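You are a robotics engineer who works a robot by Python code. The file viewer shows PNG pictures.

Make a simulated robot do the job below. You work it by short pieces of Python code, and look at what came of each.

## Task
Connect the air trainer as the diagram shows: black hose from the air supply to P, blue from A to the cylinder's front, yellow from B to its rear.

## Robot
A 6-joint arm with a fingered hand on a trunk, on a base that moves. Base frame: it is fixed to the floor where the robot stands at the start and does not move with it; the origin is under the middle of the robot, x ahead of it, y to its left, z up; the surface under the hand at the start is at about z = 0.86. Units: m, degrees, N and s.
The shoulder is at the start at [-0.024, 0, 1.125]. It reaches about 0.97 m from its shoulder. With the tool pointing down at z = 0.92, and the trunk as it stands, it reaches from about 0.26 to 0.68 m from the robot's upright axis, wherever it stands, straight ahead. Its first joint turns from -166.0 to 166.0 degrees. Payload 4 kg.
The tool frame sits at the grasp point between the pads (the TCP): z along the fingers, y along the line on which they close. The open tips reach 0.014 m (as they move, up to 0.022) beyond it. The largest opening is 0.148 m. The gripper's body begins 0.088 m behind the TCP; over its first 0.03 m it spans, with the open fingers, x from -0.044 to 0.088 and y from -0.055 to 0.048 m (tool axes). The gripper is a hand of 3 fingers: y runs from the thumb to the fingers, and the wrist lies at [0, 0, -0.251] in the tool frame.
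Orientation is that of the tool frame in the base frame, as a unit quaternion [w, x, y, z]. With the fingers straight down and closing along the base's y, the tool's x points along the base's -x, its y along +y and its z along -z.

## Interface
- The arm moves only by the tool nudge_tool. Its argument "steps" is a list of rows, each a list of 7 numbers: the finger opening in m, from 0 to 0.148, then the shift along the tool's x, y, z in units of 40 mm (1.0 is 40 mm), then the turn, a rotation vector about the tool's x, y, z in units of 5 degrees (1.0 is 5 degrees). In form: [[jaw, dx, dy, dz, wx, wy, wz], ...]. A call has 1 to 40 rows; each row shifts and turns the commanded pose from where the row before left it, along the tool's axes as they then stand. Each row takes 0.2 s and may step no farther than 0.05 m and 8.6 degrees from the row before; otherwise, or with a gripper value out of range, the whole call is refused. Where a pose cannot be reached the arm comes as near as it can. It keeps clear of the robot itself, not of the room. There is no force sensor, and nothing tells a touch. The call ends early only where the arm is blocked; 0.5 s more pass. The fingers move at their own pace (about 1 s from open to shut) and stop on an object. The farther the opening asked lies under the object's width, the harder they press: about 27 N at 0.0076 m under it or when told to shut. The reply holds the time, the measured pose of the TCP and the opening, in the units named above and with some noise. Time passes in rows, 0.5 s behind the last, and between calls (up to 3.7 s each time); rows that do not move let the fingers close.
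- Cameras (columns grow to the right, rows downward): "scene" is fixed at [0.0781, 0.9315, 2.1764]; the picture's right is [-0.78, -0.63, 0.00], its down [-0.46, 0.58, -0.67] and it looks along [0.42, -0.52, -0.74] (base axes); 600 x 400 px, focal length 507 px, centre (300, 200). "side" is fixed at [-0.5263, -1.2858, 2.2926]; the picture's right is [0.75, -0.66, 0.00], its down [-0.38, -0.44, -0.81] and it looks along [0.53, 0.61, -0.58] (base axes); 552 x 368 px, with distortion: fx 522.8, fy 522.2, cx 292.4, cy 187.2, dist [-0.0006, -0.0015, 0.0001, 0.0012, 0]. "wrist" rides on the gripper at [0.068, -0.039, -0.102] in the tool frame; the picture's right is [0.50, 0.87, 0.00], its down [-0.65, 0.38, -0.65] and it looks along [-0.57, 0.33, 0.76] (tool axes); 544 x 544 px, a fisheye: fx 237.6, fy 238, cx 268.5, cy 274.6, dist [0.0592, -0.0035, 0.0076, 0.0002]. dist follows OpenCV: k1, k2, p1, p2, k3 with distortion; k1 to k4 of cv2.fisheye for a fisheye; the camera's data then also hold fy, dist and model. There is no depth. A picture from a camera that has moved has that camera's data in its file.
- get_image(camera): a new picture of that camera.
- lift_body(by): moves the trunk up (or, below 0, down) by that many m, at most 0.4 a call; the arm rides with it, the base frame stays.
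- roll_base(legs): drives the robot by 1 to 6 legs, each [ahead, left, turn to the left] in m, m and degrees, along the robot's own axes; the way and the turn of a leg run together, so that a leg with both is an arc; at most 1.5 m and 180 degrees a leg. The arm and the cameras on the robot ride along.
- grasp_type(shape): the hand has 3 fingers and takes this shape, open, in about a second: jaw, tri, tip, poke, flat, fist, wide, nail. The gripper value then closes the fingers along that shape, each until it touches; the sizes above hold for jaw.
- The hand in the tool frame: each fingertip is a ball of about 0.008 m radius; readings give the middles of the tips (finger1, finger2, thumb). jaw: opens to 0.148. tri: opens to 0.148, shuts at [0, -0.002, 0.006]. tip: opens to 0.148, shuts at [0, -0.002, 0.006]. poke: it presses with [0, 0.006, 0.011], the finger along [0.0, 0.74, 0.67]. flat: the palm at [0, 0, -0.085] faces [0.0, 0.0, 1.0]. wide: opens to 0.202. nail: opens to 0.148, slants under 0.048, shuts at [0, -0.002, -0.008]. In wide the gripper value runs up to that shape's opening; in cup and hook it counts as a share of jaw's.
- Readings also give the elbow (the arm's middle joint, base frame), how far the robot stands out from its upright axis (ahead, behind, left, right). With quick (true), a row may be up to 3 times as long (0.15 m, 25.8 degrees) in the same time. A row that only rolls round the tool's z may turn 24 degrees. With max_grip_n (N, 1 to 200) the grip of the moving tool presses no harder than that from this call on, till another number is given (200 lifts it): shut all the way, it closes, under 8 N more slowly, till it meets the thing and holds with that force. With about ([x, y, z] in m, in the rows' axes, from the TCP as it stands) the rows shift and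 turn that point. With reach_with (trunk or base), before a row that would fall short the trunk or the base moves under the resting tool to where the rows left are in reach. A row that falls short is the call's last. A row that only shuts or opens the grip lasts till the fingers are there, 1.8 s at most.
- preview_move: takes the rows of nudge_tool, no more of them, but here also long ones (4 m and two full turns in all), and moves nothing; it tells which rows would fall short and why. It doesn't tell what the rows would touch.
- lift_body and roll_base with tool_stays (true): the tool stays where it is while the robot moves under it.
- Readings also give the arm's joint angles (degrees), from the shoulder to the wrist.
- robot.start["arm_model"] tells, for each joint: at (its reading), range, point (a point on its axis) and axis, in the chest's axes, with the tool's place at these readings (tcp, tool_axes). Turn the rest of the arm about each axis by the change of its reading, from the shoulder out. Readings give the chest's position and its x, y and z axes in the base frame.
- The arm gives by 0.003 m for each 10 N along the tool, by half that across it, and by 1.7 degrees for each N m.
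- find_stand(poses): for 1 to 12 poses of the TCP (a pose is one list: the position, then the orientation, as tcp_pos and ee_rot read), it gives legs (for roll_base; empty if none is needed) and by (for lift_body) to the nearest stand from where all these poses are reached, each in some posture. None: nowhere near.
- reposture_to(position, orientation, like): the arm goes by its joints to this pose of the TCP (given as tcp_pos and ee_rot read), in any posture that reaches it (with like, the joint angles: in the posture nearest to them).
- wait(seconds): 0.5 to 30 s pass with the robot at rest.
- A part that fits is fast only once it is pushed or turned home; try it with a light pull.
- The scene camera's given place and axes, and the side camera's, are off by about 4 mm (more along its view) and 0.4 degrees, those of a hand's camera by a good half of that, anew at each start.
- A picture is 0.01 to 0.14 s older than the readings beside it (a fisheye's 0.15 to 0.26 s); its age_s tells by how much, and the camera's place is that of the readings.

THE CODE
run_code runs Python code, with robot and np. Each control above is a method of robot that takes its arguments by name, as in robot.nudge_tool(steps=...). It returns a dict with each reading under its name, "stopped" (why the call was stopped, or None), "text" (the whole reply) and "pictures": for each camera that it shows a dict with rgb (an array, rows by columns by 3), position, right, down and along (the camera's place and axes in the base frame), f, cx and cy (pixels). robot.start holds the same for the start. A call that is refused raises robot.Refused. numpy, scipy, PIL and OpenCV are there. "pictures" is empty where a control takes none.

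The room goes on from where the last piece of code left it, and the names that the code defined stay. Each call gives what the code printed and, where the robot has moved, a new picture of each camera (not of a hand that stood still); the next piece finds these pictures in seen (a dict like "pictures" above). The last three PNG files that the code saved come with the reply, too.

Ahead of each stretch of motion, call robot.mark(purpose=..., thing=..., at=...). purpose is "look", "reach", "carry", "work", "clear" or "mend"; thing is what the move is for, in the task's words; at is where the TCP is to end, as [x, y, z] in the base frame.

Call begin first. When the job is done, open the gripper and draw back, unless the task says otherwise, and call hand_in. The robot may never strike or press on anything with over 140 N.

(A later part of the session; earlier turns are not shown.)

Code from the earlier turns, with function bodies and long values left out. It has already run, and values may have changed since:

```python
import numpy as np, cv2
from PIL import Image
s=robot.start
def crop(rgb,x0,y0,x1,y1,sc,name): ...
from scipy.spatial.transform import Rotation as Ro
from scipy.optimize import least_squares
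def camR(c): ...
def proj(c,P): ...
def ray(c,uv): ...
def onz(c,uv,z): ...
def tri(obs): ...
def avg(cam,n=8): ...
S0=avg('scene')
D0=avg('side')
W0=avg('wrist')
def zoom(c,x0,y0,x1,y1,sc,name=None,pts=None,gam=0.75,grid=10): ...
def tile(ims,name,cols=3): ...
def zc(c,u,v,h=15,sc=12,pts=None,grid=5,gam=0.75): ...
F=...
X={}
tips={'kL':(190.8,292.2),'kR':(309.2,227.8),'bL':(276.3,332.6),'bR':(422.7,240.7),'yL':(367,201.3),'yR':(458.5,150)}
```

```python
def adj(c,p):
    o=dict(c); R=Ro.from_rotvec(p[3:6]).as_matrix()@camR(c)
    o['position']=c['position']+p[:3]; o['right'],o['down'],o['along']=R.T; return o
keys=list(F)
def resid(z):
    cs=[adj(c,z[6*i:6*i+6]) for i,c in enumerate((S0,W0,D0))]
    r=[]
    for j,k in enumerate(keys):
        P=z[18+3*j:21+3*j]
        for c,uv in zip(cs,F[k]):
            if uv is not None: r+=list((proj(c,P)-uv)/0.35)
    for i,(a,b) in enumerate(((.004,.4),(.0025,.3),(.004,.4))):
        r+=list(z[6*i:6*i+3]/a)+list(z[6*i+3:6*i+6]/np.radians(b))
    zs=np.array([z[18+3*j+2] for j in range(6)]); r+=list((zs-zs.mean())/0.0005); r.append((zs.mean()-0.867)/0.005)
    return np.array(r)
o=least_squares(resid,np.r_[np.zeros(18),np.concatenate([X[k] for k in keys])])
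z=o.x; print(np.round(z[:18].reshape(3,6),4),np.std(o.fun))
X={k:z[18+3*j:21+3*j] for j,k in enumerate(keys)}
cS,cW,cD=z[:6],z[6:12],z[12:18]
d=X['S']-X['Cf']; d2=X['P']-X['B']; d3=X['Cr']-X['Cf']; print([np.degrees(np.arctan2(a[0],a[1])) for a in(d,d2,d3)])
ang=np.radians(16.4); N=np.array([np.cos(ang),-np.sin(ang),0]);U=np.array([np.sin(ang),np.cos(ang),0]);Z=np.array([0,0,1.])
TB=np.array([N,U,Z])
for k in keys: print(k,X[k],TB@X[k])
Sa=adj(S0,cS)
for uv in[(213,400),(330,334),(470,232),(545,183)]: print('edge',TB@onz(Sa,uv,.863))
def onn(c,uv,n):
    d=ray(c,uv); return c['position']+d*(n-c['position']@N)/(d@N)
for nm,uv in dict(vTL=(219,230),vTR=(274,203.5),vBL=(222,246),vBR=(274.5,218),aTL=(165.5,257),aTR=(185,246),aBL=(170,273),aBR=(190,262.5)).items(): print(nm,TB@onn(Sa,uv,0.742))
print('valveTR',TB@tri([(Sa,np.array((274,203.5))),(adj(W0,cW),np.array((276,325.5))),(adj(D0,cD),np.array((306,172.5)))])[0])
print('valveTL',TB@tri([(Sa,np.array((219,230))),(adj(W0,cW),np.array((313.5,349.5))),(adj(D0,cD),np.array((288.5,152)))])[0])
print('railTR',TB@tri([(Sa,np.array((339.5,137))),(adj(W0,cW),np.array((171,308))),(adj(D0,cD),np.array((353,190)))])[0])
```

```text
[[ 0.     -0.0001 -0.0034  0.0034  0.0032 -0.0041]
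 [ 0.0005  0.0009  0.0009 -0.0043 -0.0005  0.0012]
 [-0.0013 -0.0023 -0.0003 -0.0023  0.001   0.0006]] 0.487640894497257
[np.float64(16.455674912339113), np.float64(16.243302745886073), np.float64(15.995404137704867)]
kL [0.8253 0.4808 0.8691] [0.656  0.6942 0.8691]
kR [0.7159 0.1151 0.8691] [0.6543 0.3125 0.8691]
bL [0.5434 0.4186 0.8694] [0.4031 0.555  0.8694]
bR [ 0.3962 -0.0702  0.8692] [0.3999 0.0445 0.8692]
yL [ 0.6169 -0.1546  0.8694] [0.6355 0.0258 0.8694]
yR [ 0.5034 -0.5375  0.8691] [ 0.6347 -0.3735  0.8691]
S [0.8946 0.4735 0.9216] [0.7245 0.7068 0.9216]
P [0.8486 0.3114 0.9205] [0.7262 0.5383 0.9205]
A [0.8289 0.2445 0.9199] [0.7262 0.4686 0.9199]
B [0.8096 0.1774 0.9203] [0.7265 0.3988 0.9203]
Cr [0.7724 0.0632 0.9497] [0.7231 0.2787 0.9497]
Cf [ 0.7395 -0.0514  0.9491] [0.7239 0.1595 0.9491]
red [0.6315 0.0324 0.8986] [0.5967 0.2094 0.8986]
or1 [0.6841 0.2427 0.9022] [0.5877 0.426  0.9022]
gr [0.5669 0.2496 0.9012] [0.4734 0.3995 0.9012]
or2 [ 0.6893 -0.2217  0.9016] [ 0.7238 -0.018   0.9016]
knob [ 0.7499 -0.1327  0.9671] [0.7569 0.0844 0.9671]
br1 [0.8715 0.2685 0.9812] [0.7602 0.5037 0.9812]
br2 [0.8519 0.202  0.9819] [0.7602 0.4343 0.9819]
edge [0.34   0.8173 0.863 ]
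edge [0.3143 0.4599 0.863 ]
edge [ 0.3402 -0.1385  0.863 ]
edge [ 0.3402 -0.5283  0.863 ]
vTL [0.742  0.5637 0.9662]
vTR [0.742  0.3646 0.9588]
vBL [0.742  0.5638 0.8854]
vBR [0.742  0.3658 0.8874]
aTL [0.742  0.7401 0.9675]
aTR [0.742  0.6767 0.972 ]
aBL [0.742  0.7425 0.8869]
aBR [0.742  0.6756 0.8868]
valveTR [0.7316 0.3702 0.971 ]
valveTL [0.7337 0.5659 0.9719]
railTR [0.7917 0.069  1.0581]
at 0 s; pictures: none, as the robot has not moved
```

```python
AM=robot.start['arm_model']
def fk(q,cp,ca):
    R=np.eye(3);t=np.zeros(3)
    for i in range(7):
        a=np.array(AM['axis'][i])
        if np.linalg.norm(a)<.5: continue
        Ri=Ro.from_rotvec(a/np.linalg.norm(a)*np.radians(q[i]-AM['at'][i])).as_matrix(); p=np.array(AM['point'][i])
        t=t+R@(p-Ri@p); R=R@Ri
    C=np.array(ca).T
    return np.array(cp)+C@(R@np.array(AM['tcp'])+t), C@R@np.array(AM['tool_axes']).T
print(fk(s['joint angles'],s['chest position'],s['chest axes']))
idx=[0,1,3,4,5,6]; lo=np.array(AM['range'])[idx,0]; hi=np.array(AM['range'])[idx,1]
def ik(p,R,cp,ca,q0):
    def f(x):
        q=np.zeros(7);q[idx]=x; a,b=fk(q,cp,ca); return np.r_[(a-p)*1000,Ro.from_matrix(b@R.T).as_rotvec()*200]
    o=least_squares(f,np.clip(np.array(q0)[idx],lo+.1,hi-.1),bounds=(lo,hi)); q=np.zeros(7);q[idx]=o.x; return q,np.linalg.norm(o.fun)
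def W(n,u,z): return n*N+u*U+z*Z
def fdir(yaw): return np.cos(np.radians(yaw))*N+np.sin(np.radians(yaw))*U
tT=np.array([np.cos(np.pi/6),.5,0]); sT=np.array([-.5,np.cos(np.pi/6),0])
def Rg(yaw,al):
    f=fdir(yaw);a=np.radians(al); z=np.sin(a)*f-np.cos(a)*Z; t=np.cos(a)*f+np.sin(a)*Z; sd=np.cross(z,t)
    return np.array([t,sd,z]).T@np.array([tT,sT,[0,0,1]])
PIN=-0.00865*tT+np.array([0,0,0.009])
def quat(R): 
    q=Ro.from_matrix(R).as_quat(); return [float(q[3]),float(q[0]),float(q[1]),float(q[2])]
def Rq(q): return Ro.from_quat([q[1],q[2],q[3],q[0]]).as_matrix()
jobs={'kL':(.656,.687,.87,90),'S':(.705,.707,.921,0),'kR':(.63,.38,.87,-90),'P':(.705,.538,.921,0),'bL':(.403,.548,.87,90),'A':(.705,.469,.921,0),'bR':(.42,.15,.87,-90),'Cf':(.705,.16,.95,0),'yL':(.635,.02,.87,90),'B':(.705,.4,.921,0),'yR':(.6,.05,.87,-90),'Cr':(.705,.279,.95,0)}
for (bn,bu) in((0.06,0.45),(0.08,0.40),(0.08,0.2)):
    Rb=Ro.from_euler('z',-16.4,degrees=True).as_matrix()
    cp=W(bn,bu,0)+Rb@np.array([-0.055,0,1.1293]); ca=(Rb@np.array(s['chest axes']).T).T
    print(bn,bu)
    for k,(n,u,zz,yw) in jobs.items():
        R=Rg(yw,42); p=W(n,u,zz)-R@PIN
        q,e=ik(p,R,cp,ca,[0,30,0,60,0,60,60-yw]); print('  ',k,np.round(q),round(e,1))
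for uv in[(462,366),(455,390),(385,366),(487,290)]: print(uv,TB@onz(Sa,uv,0.0),TB@onz(Sa,uv,0.1))
Wa=adj(W0,cW)
for uv in[(305,66),(338,88),(400,62),(365,35)]: print(uv,onz(Wa,uv,0.05),onz(Wa,uv,0.7))
zoom(S0,340,200,600,400,4,'a.png',grid=20)
zoom(D0,40,20,330,368,3,'b.png',grid=20)
```

```text
(array([ 0.386 , -0.1204,  1.3053]), array([[-1.    ,  0.0009,  0.0003],
       [ 0.0009,  1.    ,  0.    ],
       [-0.0003,  0.0001, -1.    ]]))
0.06 0.45
   kL [ -6.  53.   0.  72.  52.  56. -58.] 0.0
   S [-27.  41.   0.  90. -82.  21. 160.] 0.0
   kR [ -7.  53.   0.  69. -39.  68. 172.] 40.7
   P [-10.  34.   0. 102.  52. -10.  15.] 0.0
   bL [  11.   30.    0.  129.   67.   47. -103.] 0.0
   A [ -2.  34.   0. 104.  13.  -7.  49.] 0.0
   bR [ 24.  31.   0. 114. -55.  34. 172.] 51.2
   Cf [ 30.  40.   0.  85.  70.  24. -29.] 0.0
   yL [ 46.  81.   0.  12.  37.  94. -73.] 80.1
   B [  6.  34.   0. 104. -32.  -8.  88.] 0.0
   yR [ 22.  52.   0.  76. -58.  44. 171.] 0.0
   Cr [ 19.  34.   0.  98.  88.  14. -40.] 0.0
0.08 0.4
   kL [-11.  52.   0.  76.  55.  51. -57.] 0.0
   S [-33.  42.   0.  88. -78.  25. 160.] 0.0
   kR [-11.  52.   0.  70. -37.  70. 172.] 52.2
   P [ -16.   34.    0.  102. -101.   13.  172.] 7.9
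   bL [   3.   29.    0.  134.   77.   44. -106.] 0.0
   A [ -8.  32.   0. 107.  35. -11.  31.] 0.0
   bR [ 20.  28.   0. 120. -51.  34. 172.] 62.0
   Cf [ 27.  35.   0.  96.  82.  20. -40.] 0.0
   yL [ 44.  82.   0.  12.  37.  99. -71.] 48.9
   B [  0.  32.   0. 109.  -0. -10.  60.] 0.0
   yR [ 19.  48.   0.  83. -55.  45. 172.] 12.6
   Cr [ 14.  30.   0. 105. 109.  12. -59.] 0.0
0.08 0.2
   kL [-28.  64.   0.  51.  47.  48. -32.] 0.0
   S [-47.  65.   0.  42. -50.  46. 134.] 0.0
   kR [-30.  88.   0.   2. -40. 111. 172.] 36.2
   P [-35.  45.   0.  83. -73.  27. 156.] 0.0
   bL [-27.  32.   0. 126.  99.  34. -98.] 0.0
   A [-29.  40.   0.  93. -85.  22. 165.] 0.0
   bR [ -4.  25.   0. 120. -33.  44. 172.] 92.1
   Cf [  5.  28.   0. 108. -32.  -7.  88.] 0.0
   yL [ 31.  63.   0.  53.  39.  85. -75.] 0.0
   B [-23.  36.   0.  99. -96.  17. 172.] 2.3
   yR [  2.  45.   0.  86. -42.  56. 172.] 43.4
   Cr [ -9.  29.   0. 107.  54.  -9.  12.] 0.0
(462, 366) [ 0.1843 -0.2279  0.    ] [ 0.1672 -0.1752  0.1   ]
(455, 390) [ 0.1268 -0.1226  0.    ] [ 0.1123 -0.0748  0.1   ]
(385, 366) [0.3812 0.053  0.    ] [0.355  0.0927 0.1   ]
(487, 290) [ 0.3864 -0.6239  0.    ] [ 0.3599 -0.5531  0.1   ]
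(305, 66) [ 0.0702 -0.0996  0.05  ] [ 0.1883 -0.1285  0.7   ]
(338, 88) [0.0681 0.1009 0.05  ] [ 0.1872 -0.024   0.7   ]
(400, 62) [-0.2619  0.2848  0.05  ] [0.0152 0.0719 0.7   ]
(365, 35) [-0.2474  0.0559  0.05  ] [ 0.0227 -0.0474  0.7   ]
at 0 s; pictures: a.png, b.png
```

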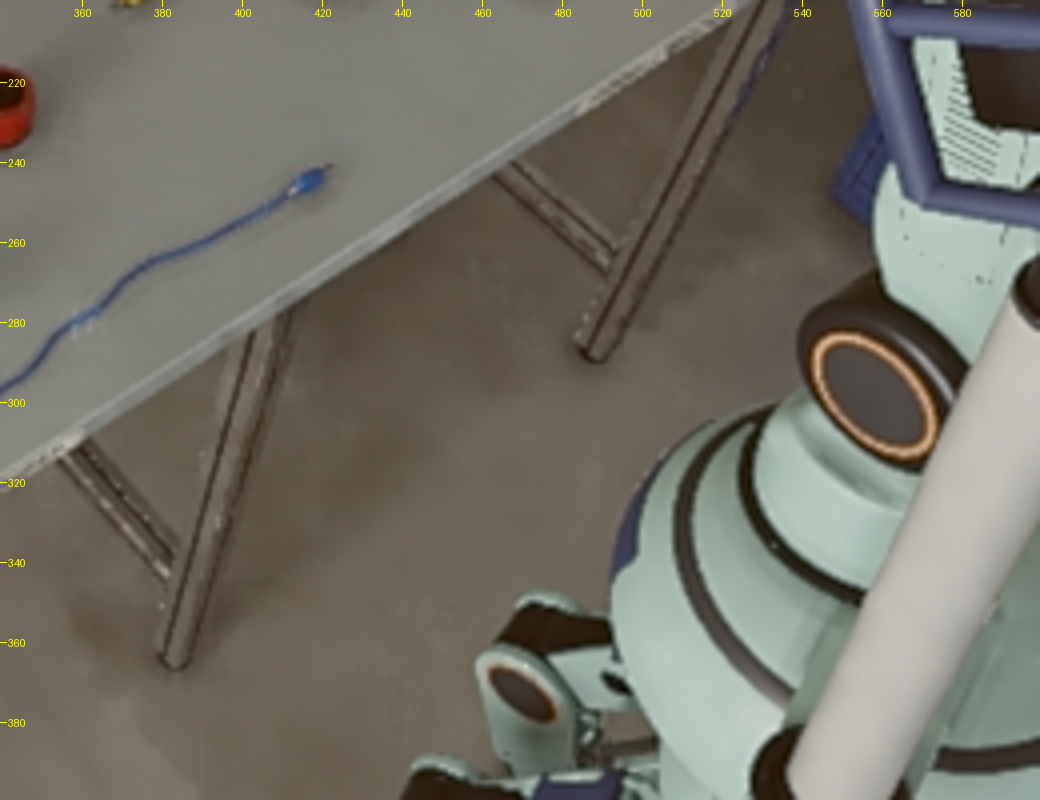

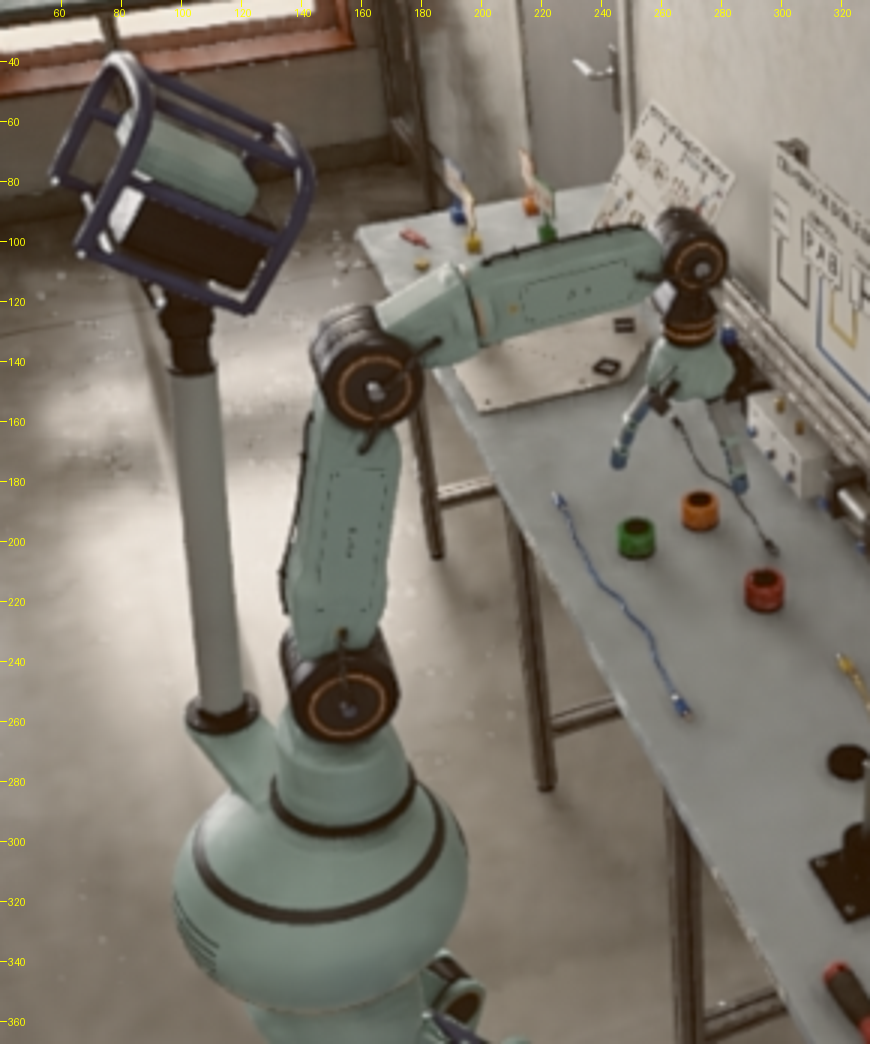

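```python
TD={'f1':30.,'th':-90.,'f2':150.}
def tvec(T): a=np.radians(TD[T]); return np.array([np.cos(a),np.sin(a),0]),np.array([-np.sin(a),np.cos(a),0])
def Rg(yaw,al,T):
    f=fdir(yaw);a=np.radians(al); z=np.sin(a)*f-np.cos(a)*Z; t=np.cos(a)*f+np.sin(a)*Z; sd=np.cross(z,t)
    tt,ss=tvec(T); return np.array([t,sd,z]).T@np.array([tt,ss,[0,0,1]])
def pin(T,r=0.0173,zt=0.009): return -0.5*r*tvec(T)[0]+np.array([0,0,zt])
def chest(bn,bu,hd,dz=0):
    Rb=Ro.from_euler('z',hd,degrees=True).as_matrix()
    return W(bn,bu,0)+Rb@np.array([-0.055,0,1.1293+dz]),(Rb@np.array(s['chest axes']).T).T
def ikbest(p,R,cp,ca):
    best=None
    for q5,q7 in((-60,-60),(-60,120),(60,-60),(60,90),(0,50)):
        q,e=ik(p,R,cp,ca,[0,40,0,80,q5,35,q7])
        sc=e+(100 if q[5]<0 else 0)
        if best is None or sc<best[0]: best=(sc,q,e)
        if sc<.1: break
    return best[1:]
for dz in(0,-0.15):
  for (bn,bu,ks) in((0.04,0.33,['kL','S','kR','P','bL','A']),(0.04,0.15,['bL','A','bR','Cf','yL','B','yR','Cr']),(0.02,0.0,['bR','Cf','yL','B','yR','Cr'])):
    cp,ca=chest(bn,bu,0,dz); print(dz,bn,bu)
    for k in ks:
        n,u,zz,yw=jobs[k]; T='f1' if k in('kL','S','bL','A','yL','B') else 'th'
        R=Rg(yw,44,T); p=W(n,u,zz)-R@pin(T); q,e=ikbest(p,R,cp,ca); print('  ',k,np.round(q),round(e,1))
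```

```text
0 0.04 0.33
   kL [ -0.  61.   0.  56.  54.  55. -46.] 0.0
   S [-20.  52.   0.  67. -62.  30. 145.] 0.0
   kR [ -4.  59.   0.  61. -43.  76. -50.] 0.0
   P [ -6.  40.   0.  91. -93.  16. -71.] 0.0
   bL [   9.   32.    0.  126.   83.   45. -100.] 0.0
   A [   1.   38.    0.   97. -116.   12. -172.] 1.0
0 0.04 0.15
   bL [-14.  36.   0. 114.  95.  35. -88.] 0.0
   A [-16.  47.   0.  77. -71.  25. 152.] 0.0
   bR [ -8.  36.   0. 116. -51.  56. -23.] 0.0
   Cf [  15.   33.    0.  101.   -5.   -5. -172.] 1.0
   yL [ 42.  67.   0.  48.  44.  86. -70.] 0.0
   B [-10.  42.   0.  87. -83.  19. 162.] 0.0
   yR [  8.  49.   0.  82. -51.  61. -48.] 0.0
   Cr [   2.   34.    0.   97. -102.   10.  -67.] 0.0
0 0.02 0.0
   bR [-21.  44.   0.  95. -38.  70. -26.] 0.0
   Cf [ -1.  37.   0.  91. -82.  12. -85.] 0.0
   yL [ 29.  60.   0.  61.  49.  73. -67.] 0.0
   B [-21.  57.   0.  56. -54.  34. 136.] 0.0
   yR [ -5.  57.   0.  64. -43.  75. -48.] 0.0
   Cr [-12.  44.   0.  78. -65.  23. -97.] 0.0
-0.15 0.04 0.33
   kL [ -0.  48.   0.  55.  48.  64. -34.] 0.0
   S [-21.  41.   0.  62. -44.  41. 123.] 0.0
   kR [ -4.  46.   0.  60. -41.  87. -59.] 0.0
   P [  -7.   27.    0.   87.  -46.   23. -120.] 0.0
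   bL [  9.  11.   0. 125.  64.  52. -71.] 0.0
   A [  1.  24.   0.  93. -40.  17. 110.] 0.0
-0.15 0.04 0.15
   bL [-15.  18.   0. 113.  69.  38. -55.] 0.0
   A [-17.  35.   0.  73. -46.  34. 124.] 0.0
   bR [ -8.  17.   0. 115. -44.  69. -39.] 0.0
   Cf [  15.   19.    0.   95.   -5.   14. -172.] 4.5
   yL [ 43.  55.   0.  46.  44.  96. -62.] 0.0
   B [-11.  30.   0.  82. -47.  27. 122.] 0.0
   yR [  9.  35.   0.  81. -46.  71. -61.] 0.0
   Cr [   2.   21.    0.   91.  -32.   19. -139.] 0.0
-0.15 0.02 0.0
   bR [-22.  29.   0.  94. -36.  83. -36.] 0.0
   Cf [  -1.   25.    0.   84.  -32.   23. -137.] 0.0
   yL [ 30.  47.   0.  60.  47.  83. -57.] 0.0
   B [-22.  48.   0.  49. -40.  46. 118.] 0.0
   yR [ -5.  44.   0.  63. -41.  85. -58.] 0.0
   Cr [ -12.   33.    0.   71.  -39.   34. -126.] 0.0
at 0 s; pictures: none, as the robot has not moved
```

```python
robot.mark(purpose='reach',thing='black hose',at=[0.385,-0.119,1.155])
r=robot.lift_body(by=-0.15); print(r['text'])
```

```text
t: 2.4
tcp_pos: [0.3866, -0.1214, 1.156]
ee_rot: [-0.001, 0.0, 1.0, 0.0]
grip_width: 0.1479
shape: jaw
fingertips: [[0.0715, 0.0411, 0.0065], [-0.0709, 0.0411, 0.0067], [-0.0007, -0.0822, 0.006]]
joint angles: [20.4, -2.0, 0.0, 75.9, 4.1, 95.1, -109.7]
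elbow: [0.0636, -0.0076, 1.3389]
trunk travel left (down, up): [-0.125, 0.192]
robot x, y, heading: [0.0013, 0.0035, -0.2]
stands out: [0.468, 0.317, 0.353, 0.26]
chest position: [-0.0637, -0.0002, 0.9816]
chest axes: [[0.9787, 0.0, -0.2052], [0.0, 1.0, 0.0], [0.2052, 0.0, 0.9787]]
at 2 s; pictures: scene, wrist, side
```

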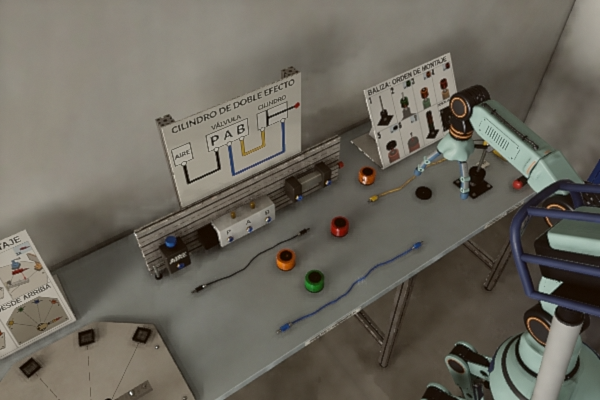

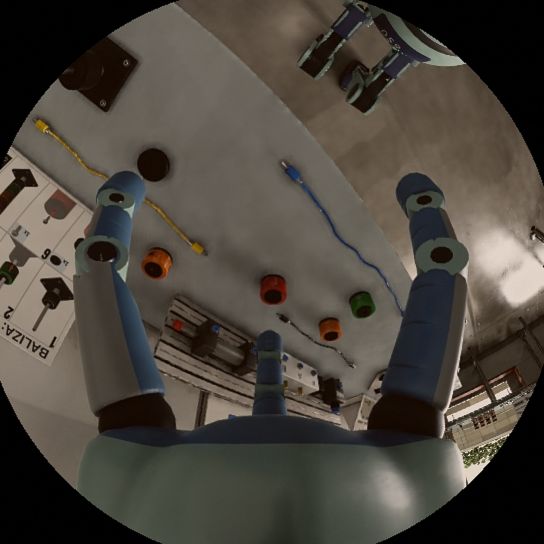

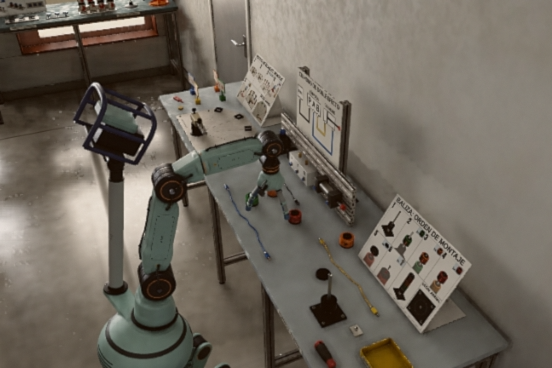

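```python
last=r
W1=avg('wrist'); W1['st']=r
cp0=np.array(r['chest position'])-np.array([0.0013,0.0035,0]); ca0=np.array(r['chest axes'])
def chest(bn,bu,hd):
    Rb=Ro.from_euler('z',hd,degrees=True).as_matrix()
    return W(bn,bu,0)+Rb@cp0,(Rb@ca0.T).T
cp,ca=chest(0.06,0.33,0)
for k in ['kL','S','kR','P','bL','A']:
    n,u,zz,yw=jobs[k]; T='f1' if k in('kL','S','bL','A','yL','B') else 'th'
    R=Rg(yw,44,T); p=W(n,u,zz)-R@pin(T); q,e=ikbest(p,R,cp,ca); print('  ',k,np.round(q),round(e,1))
def roll_to(bn,bu,hd=None,**kw):
    global last
    x,y,h=last['robot x, y, heading']; d=W(bn,bu,0)[:2]-np.array([x,y]); c,s_=np.cos(np.radians(h)),np.sin(np.radians(h))
    leg=[float(c*d[0]+s_*d[1]),float(-s_*d[0]+c*d[1]),0. if hd is None else float(hd-h)]
    last=robot.roll_base(legs=[leg],**kw); print(last['text']); return last
dd=W(0.06,0.33,0)
robot.mark(purpose='reach',thing='black hose',at=(np.array(r['tcp_pos'])+dd).tolist())
r=roll_to(0.06,0.33)
```

```text
kL [ -1.  42.   0.  59.  49.  62. -35.] 0.0
   S [-23.  36.   0.  64. -48.  42. 126.] 0.0
   kR [ -5.  40.   0.  63. -41.  86. -57.] 0.0
   P [  -8.   22.    0.   89.  -49.   24. -116.] 0.0
   bL [  8.   6.   0. 127.  65.  51. -72.] 0.0
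   A [ -0.  18.   0.  95. -44.  17. 115.] 0.0
t: 5.7
tcp_pos: [0.5328, 0.1785, 1.1569]
ee_rot: [0.0, 0.001, 1.0, 0.0]
grip_width: 0.1479
shape: jaw
fingertips: [[0.0715, 0.0411, 0.0065], [-0.0709, 0.0411, 0.0067], [-0.0007, -0.0822, 0.006]]
joint angles: [20.4, -2.1, 0.0, 76.0, 4.1, 95.0, -109.7]
elbow: [0.2138, 0.2924, 1.3419]
trunk travel left (down, up): [-0.126, 0.191]
robot x, y, heading: [0.1477, 0.3012, -0.2]
stands out: [0.468, 0.317, 0.352, 0.26]
chest position: [0.0823, 0.3022, 0.9821]
chest axes: [[0.9787, -0.0045, -0.205], [0.0046, 1.0, 0.0003], [0.205, -0.0013, 0.9788]]
at 6 s; pictures: scene, wrist, side
```

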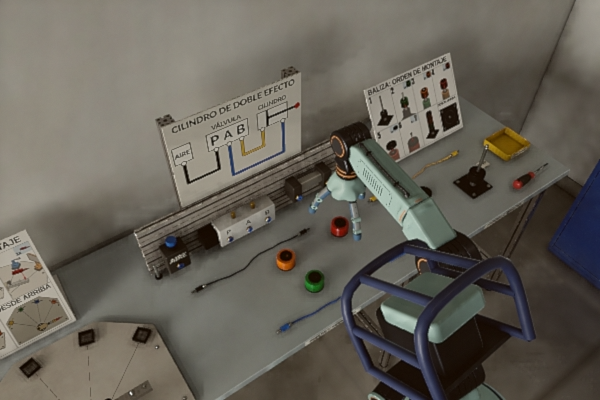

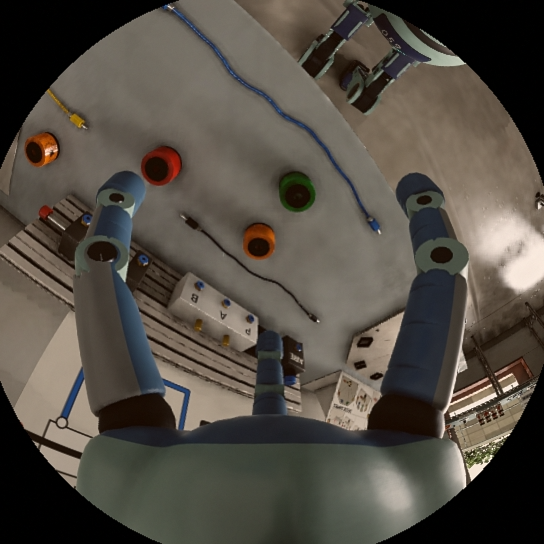

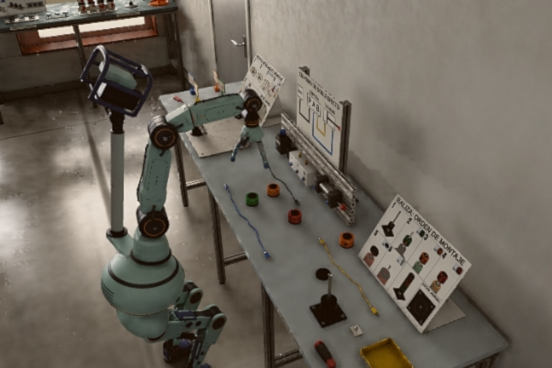

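```python
from scipy.spatial.transform import Slerp
W2=avg('wrist'); W2['st']=r
cmd=[np.array(r['tcp_pos']),Rq(r['ee_rot']),0.148]
def mkrows(wps,v=0.04,w=7.5,start=None,ease=True,n=None):
    """wps: list of (p,R,jaw); one flowing path through them"""
    st=start or cmd
    P=[np.array(st[0])]+[np.array(a[0]) for a in wps]; Rs=[st[1]]+[a[1] for a in wps]; J=[st[2]]+[a[2] for a in wps]
    L=[max(np.linalg.norm(P[i+1]-P[i])/v,np.degrees(Ro.from_matrix(Rs[i].T@Rs[i+1]).magnitude())/w,1e-3) for i in range(len(wps))]
    T=np.r_[0,np.cumsum(L)]
    if n is None: n=int(np.ceil(T[-1]*(1.25 if ease else 1)))
    n=max(n,1); x=np.arange(1,n+1)/n
    if ease and n>3:
        xx=np.linspace(0,1,401); vv=np.clip(np.minimum(xx,1-xx)/0.2,0,1)*0.9+0.1; c=np.r_[0,np.cumsum((vv[1:]+vv[:-1])/2)]; x=np.interp(x,xx,c/c[-1])
    ts=np.clip(x*T[-1],0,T[-1]); sl=Slerp(T,Ro.from_matrix(np.array(Rs)))
    from scipy.interpolate import PchipInterpolator
    pi=PchipInterpolator(T,np.array(P)) if len(P)>2 else (lambda t:P[0]+(P[1]-P[0])*t/T[-1])
    rows=[];poses=[];p0,R0=P[0],Rs[0]
    for t in ts:
        p=pi(t);R=sl(t).as_matrix(); j=float(np.interp(t,T,J))
        rows.append([round(j,5)]+(R0.T@(p-p0)/0.04).tolist()+(np.degrees(Ro.from_matrix(R0.T@R).as_rotvec())/5).tolist()); poses.append((p,R,j)); p0,R0=p,R
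    return rows,poses
def check(poses,every=3):
    q=np.array(last['joint angles'])
    for i,(p,R,j) in enumerate(poses):
        q,e=ik(p,R,last['chest position'],last['chest axes'],q)
        if i%every==0 or i==len(poses)-1 or e>1: print(i,TB@p,np.round(q),round(e,1))
def report():
    p=np.array(last['tcp_pos']);R=Rq(last['ee_rot'])
    print('t',last['t'],'stopped',last['stopped'],'tcp(nuz)',TB@p,'err(nuz)mm',np.round(TB@(p-cmd[0])*1000,1),'rot err',np.round(TB@np.degrees(Ro.from_matrix(R@cmd[1].T).as_rotvec()),2))
    ft=np.array(last['fingertips']); print(' grip',last['grip_width'],'tips',ft.tolist(),'r',np.round(np.hypot(ft[:,0],ft[:,1])*1000,1),'q',last['joint angles'])
def run(rows,poses,**kw):
    global last,cmd
    last=robot.nudge_tool(steps=rows,**kw); cmd=list(poses[-1]); report()
    if last['stopped']: print(last['text'])
    return last
def go(wps,v=0.04,w=7.5,ease=True,n=None,**kw):
    rows,poses=mkrows(wps,v,w,ease=ease,n=n); return run(rows,poses,**kw)
def pose(pt,yaw,al,T,j): 
    R=Rg(yaw,al,T); return (np.array(pt)-R@pin(T),R,j)
def snap(n=8):
    o=avg('wrist',n); o['st']={k:v for k,v in last.items() if k not in('pictures',)}; return o
wp=[pose(W(0.635,0.615,0.975),90,44,'f1',0.04)]
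rows,poses=mkrows(wp); print(len(rows)); check(poses)
print(robot.preview_move(steps=rows)['text'])
```

```text
15
0 [0.4643 0.3276 1.1535] [  20.   -1.    0.   75.    5.   95. -108.] 0.0
3 [0.4983 0.3849 1.1204] [ 16.   7.   0.  70.  12.  97. -90.] 0.0
6 [0.5408 0.4564 1.0791] [ 13.  16.   0.  65.  23.  94. -69.] 0.0
9 [0.5833 0.5279 1.0378] [ 10.  23.   0.  63.  34.  86. -51.] 0.0
12 [0.6237 0.5959 0.9985] [  7.  29.   0.  63.  44.  75. -37.] 0.0
14 [0.635  0.615  0.9875] [  6.  31.   0.  63.  47.  72. -34.] 0.0
every row is in reach
fingertips at the last pose, as now bent (base frame): [[0.801, 0.471, 1.039], [0.844, 0.366, 0.953], [0.708, 0.407, 0.954]]
at 6 s; pictures: scene, wrist, side
```

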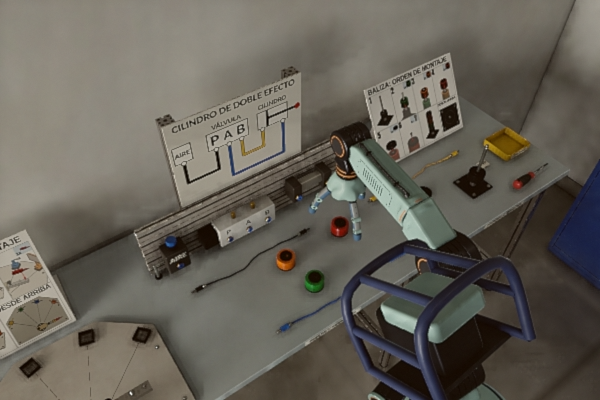

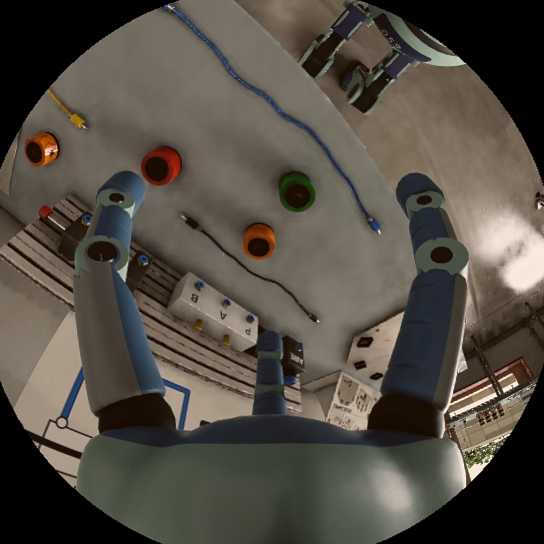

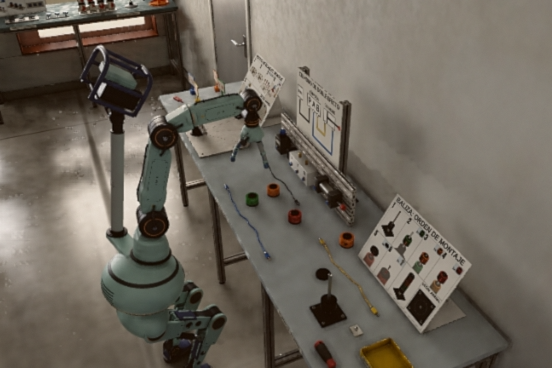

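```python
robot.mark(purpose='reach',thing='black hose',at=wp[-1][0].tolist())
run(rows,poses)
W3=snap()
zoom(W3,100,100,460,460,3,'a.png',grid=20)
```

```text
t 9.2 stopped None tcp(nuz) [0.6355 0.6164 0.9862] err(nuz)mm [ 0.5  1.4 -1.3] rot err [0.18 0.04 0.01]
 grip 0.0399 tips [[0.0243, 0.0134, 0.0062], [-0.0234, 0.0138, 0.0054], [0.0001, -0.0282, 0.0057]] r [27.7 27.2 28.2] q [5.5, 30.8, 0.0, 63.8, 47.5, 71.2, -34.3]
at 9 s; pictures: scene, wrist, side, a.png
```

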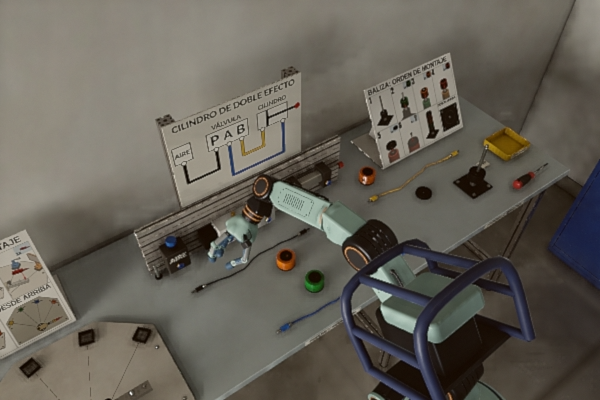

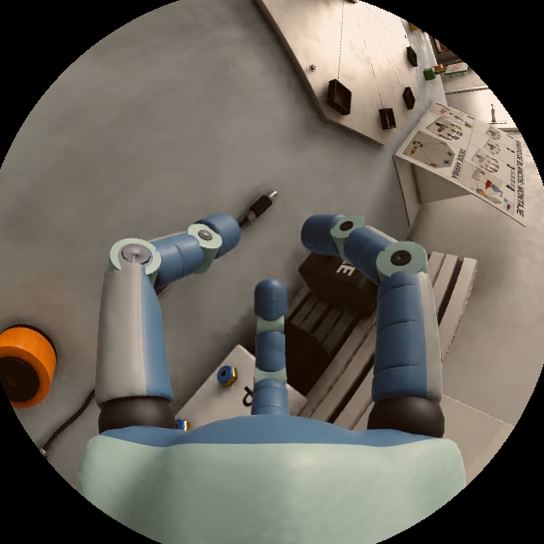

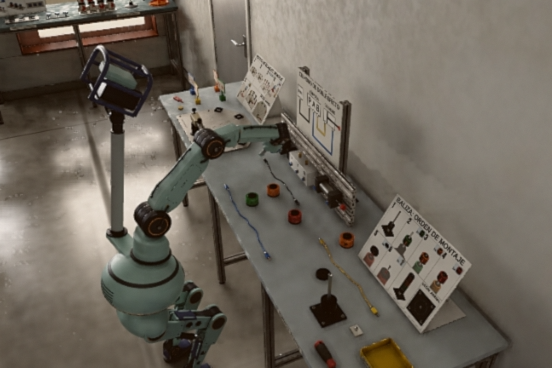

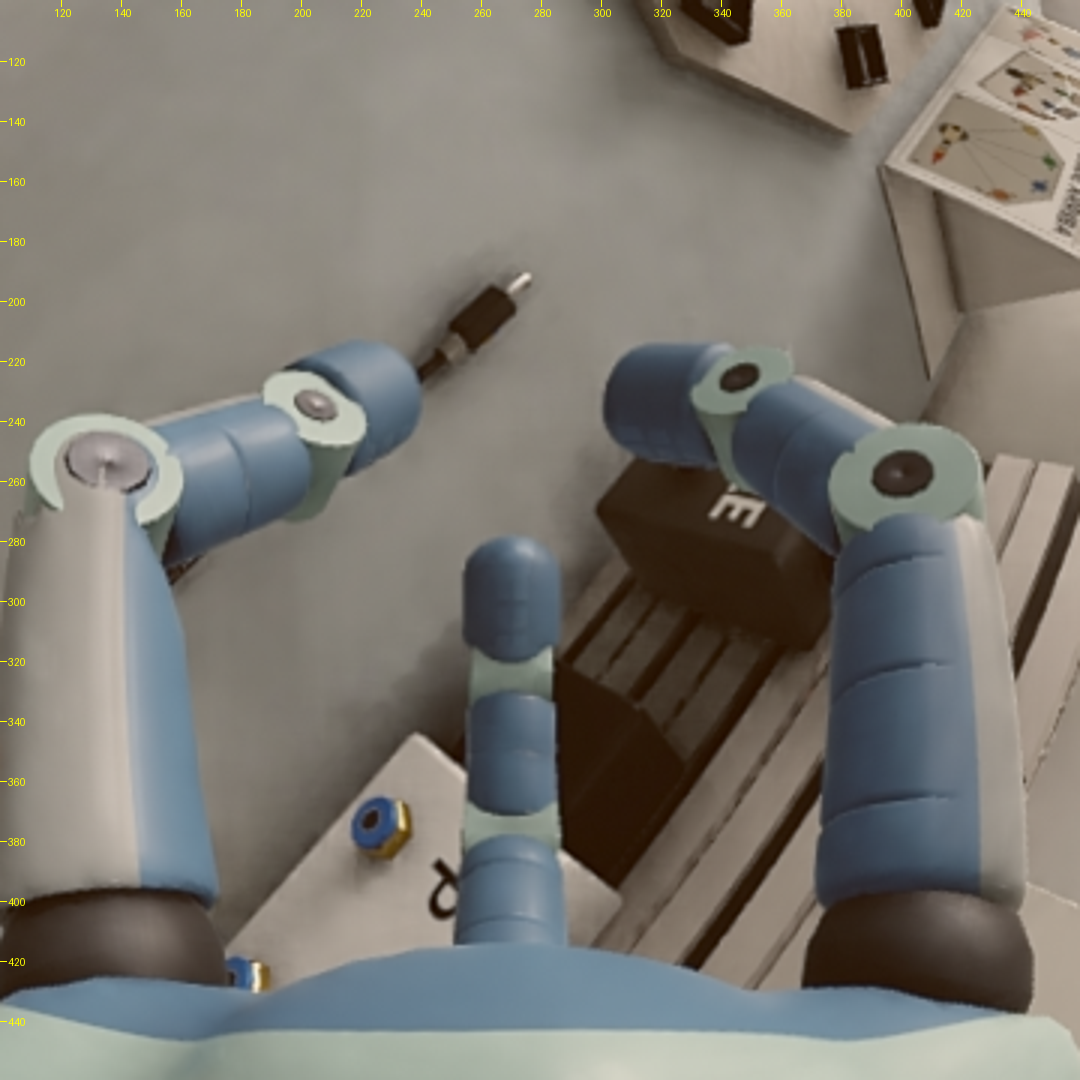

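```python
def toolcam(c):
    st=c['st']; R=Rq(st['ee_rot']); p=np.array(st['tcp_pos']); o=dict(c)
    o['position']=R.T@(c['position']-p)
    for k in('right','down','along'): o[k]=R.T@c[k]
    return o
W0['st']=s
for c in(W0,W1,W2,W3):
    t=toolcam(c); print(t['position'],t['right'],t['down'],t['along'])
def onplane(c,uv,nrm,d):
    r_=ray(c,uv); return c['position']+r_*(d-c['position']@nrm)/(r_@nrm)
t3=toolcam(W3); t0=toolcam(W0)
for nm,c,uv in(('PIP40',t3,(135,254)),('DIP40',t3,(204,235)),('PIP148',t0,(101.5,251)),('DIP148',t0,(116,197))):
    print(nm,onplane(c,uv,np.array([1,0,0]),0.0095))
tt,ss=tvec('f1')
for nm,c,uv in(('PIP40',t3,(400,257)),('DIP40',t3,(346,225)),('PIP148',t0,(441,254)),('DIP148',t0,(424,199))):
    p=onplane(c,uv,ss,-0.0095); print(nm,p@tt,p[2])
print('base',onplane(t3,(130,415),np.array([1,0,0]),0.0))
def circ(c,P,r,n=24):
    d=P-c['position']; d/=np.linalg.norm(d); a=np.cross(d,[0.3,0.5,1]);a/=np.linalg.norm(a);b=np.cross(d,a)
    return proj(c,[P+r*(np.cos(t)*a+np.sin(t)*b) for t in np.linspace(0,2*np.pi,n,endpoint=False)])
pts=np.vstack([circ(t3,np.array(f),0.008) for f in last['fingertips']])
zoom(W3,180,175,370,335,6,'a.png',pts=pts)
zoom(W3,228,180,288,240,16,'b.png',grid=5)
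zoom(W3,200,345,260,405,16,'c.png',grid=5)
```

```text
[ 0.069  -0.0417 -0.1024] [ 0.4998  0.8661 -0.0012] [-0.6559  0.3776 -0.6535] [-0.5656  0.3274  0.7569]
[ 0.0698 -0.0394 -0.1015] [ 0.5008  0.8655 -0.0007] [-0.6549  0.3785 -0.6541] [-0.5659  0.3281  0.7564]
[ 0.0681 -0.0397 -0.101 ] [ 0.4979  0.8672 -0.0007] [-0.6578  0.3773 -0.6518] [-0.565   0.325   0.7585]
[ 0.0668 -0.0406 -0.1026] [0.5    0.866  0.0005] [-0.6543  0.3782 -0.6548] [-0.5673  0.3271  0.7557]
PIP40 [ 0.0095 -0.0578 -0.0451]
DIP40 [ 0.0095 -0.0387 -0.0191]
PIP148 [ 0.0095 -0.0698 -0.0472]
DIP148 [ 0.0095 -0.0819 -0.0156]
PIP40 0.05395099443961429 -0.044144998034024274
DIP40 0.042365292698074236 -0.01343620453865299
PIP148 0.06867719790738669 -0.048157957920841744
DIP148 0.08044819234502341 -0.015915444911706156
base [ 0.     -0.0417 -0.0895]
at 9 s; pictures: a.png, b.png, c.png
```

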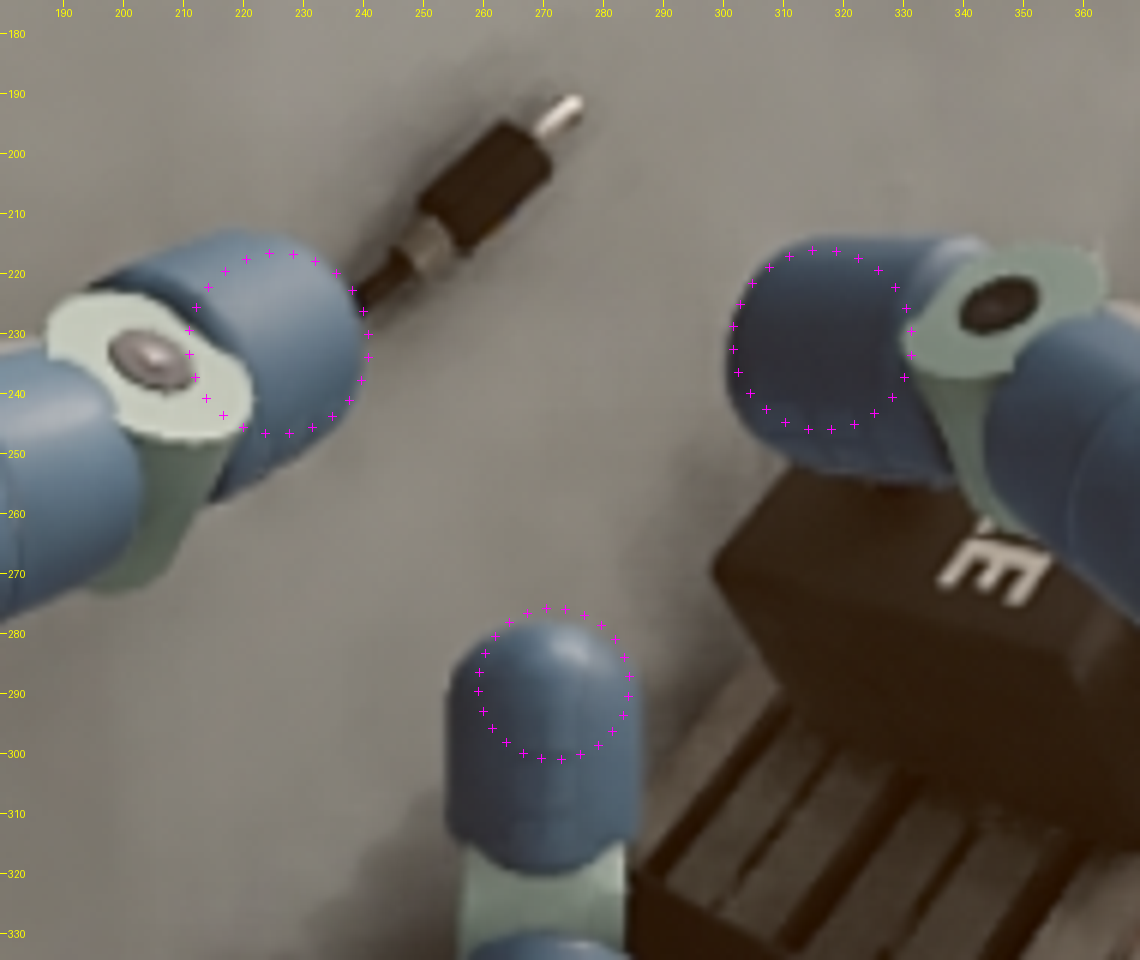

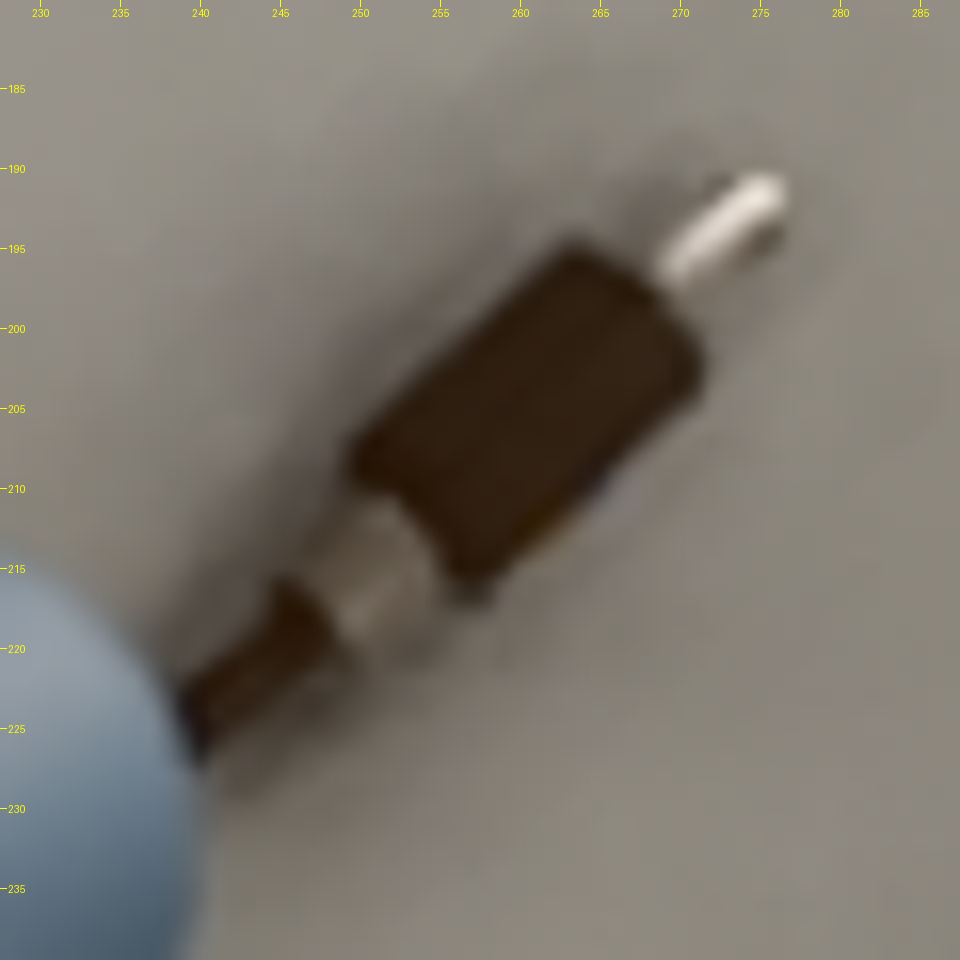

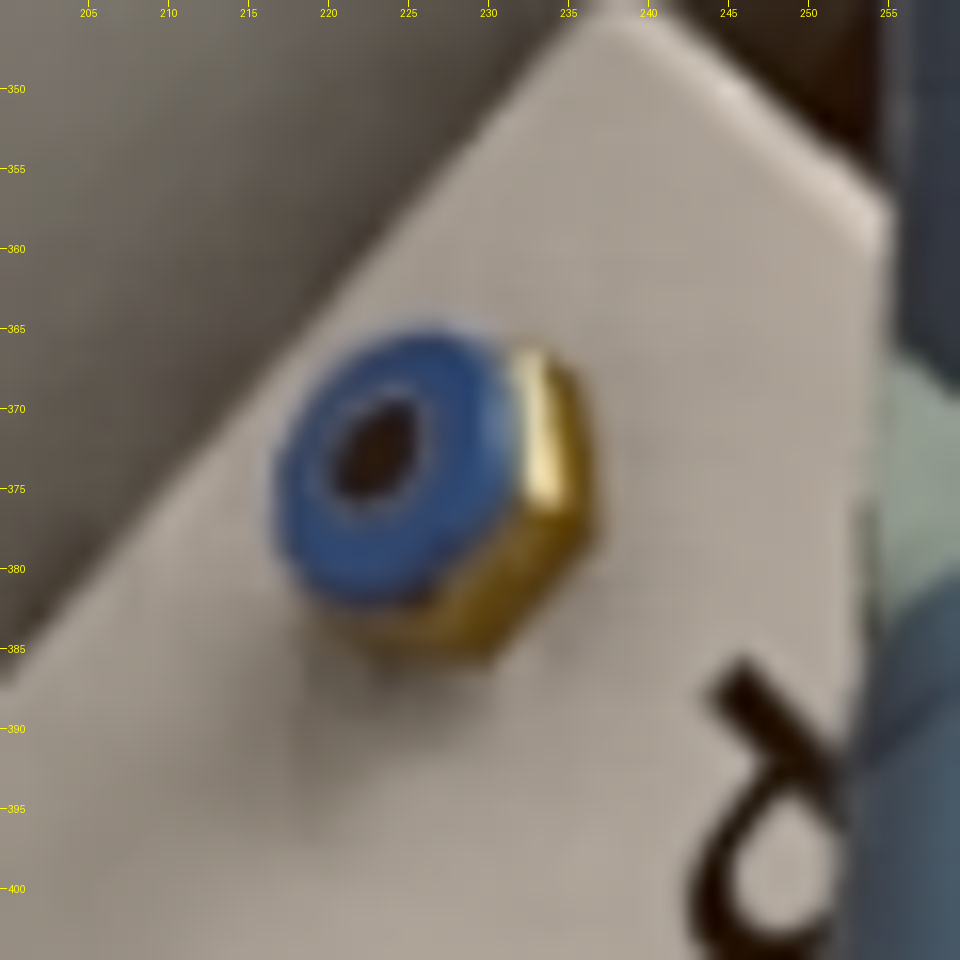

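```python
W3b=avg('wrist',30); W3b['st']=W3['st']
a=W3b['f32'][180:240,228:288]; b=np.clip((a-a.min())*7,0,255).astype(np.uint8)
Image.fromarray(b).resize((840,840),Image.BICUBIC).save('a.png')
W3a=W3
for nm,uv in dict(tip=(275.5,192),front=(267.5,199),rear=(253.3,212.6),fer=(247.5,218),c1=(263,194.3),c2=(271.7,203.7),c3=(249,208),c4=(257.3,216.5)).items(): print(nm,TB@onz(W3a,uv,0.868))
print(proj(W3,X['kL']),proj(W3,X['P']),proj(W3,X['A']))
print('P',TB@onn(W3,(223,372.7),0.725))
zoom(W2,125,205,325,375,6,'b.png')
tile([zc(W2,190,221,20,12),zc(W2,313,316,20,12),zc(W2,373,224,20,12),zc(W2,78,121,20,12),zc(W1,293,173,20,12),zc(W1,199,248,20,12)],'c.png')
```

```text
tip [0.6584 0.7226 0.868 ]
front [0.6578 0.7083 0.868 ]
rear [0.6577 0.6838 0.868 ]
fer [0.6574 0.6744 0.868 ]
c1 [0.65   0.7066 0.868 ]
c2 [0.6656 0.7097 0.868 ]
c3 [0.6504 0.6826 0.868 ]
c4 [0.6643 0.6851 0.868 ]
[259.2318 205.3955] [224.5508 376.2271] [178.5142 429.1358]
P [0.725  0.5397 0.917 ]
at 9 s; pictures: a.png, b.png, c.png
```

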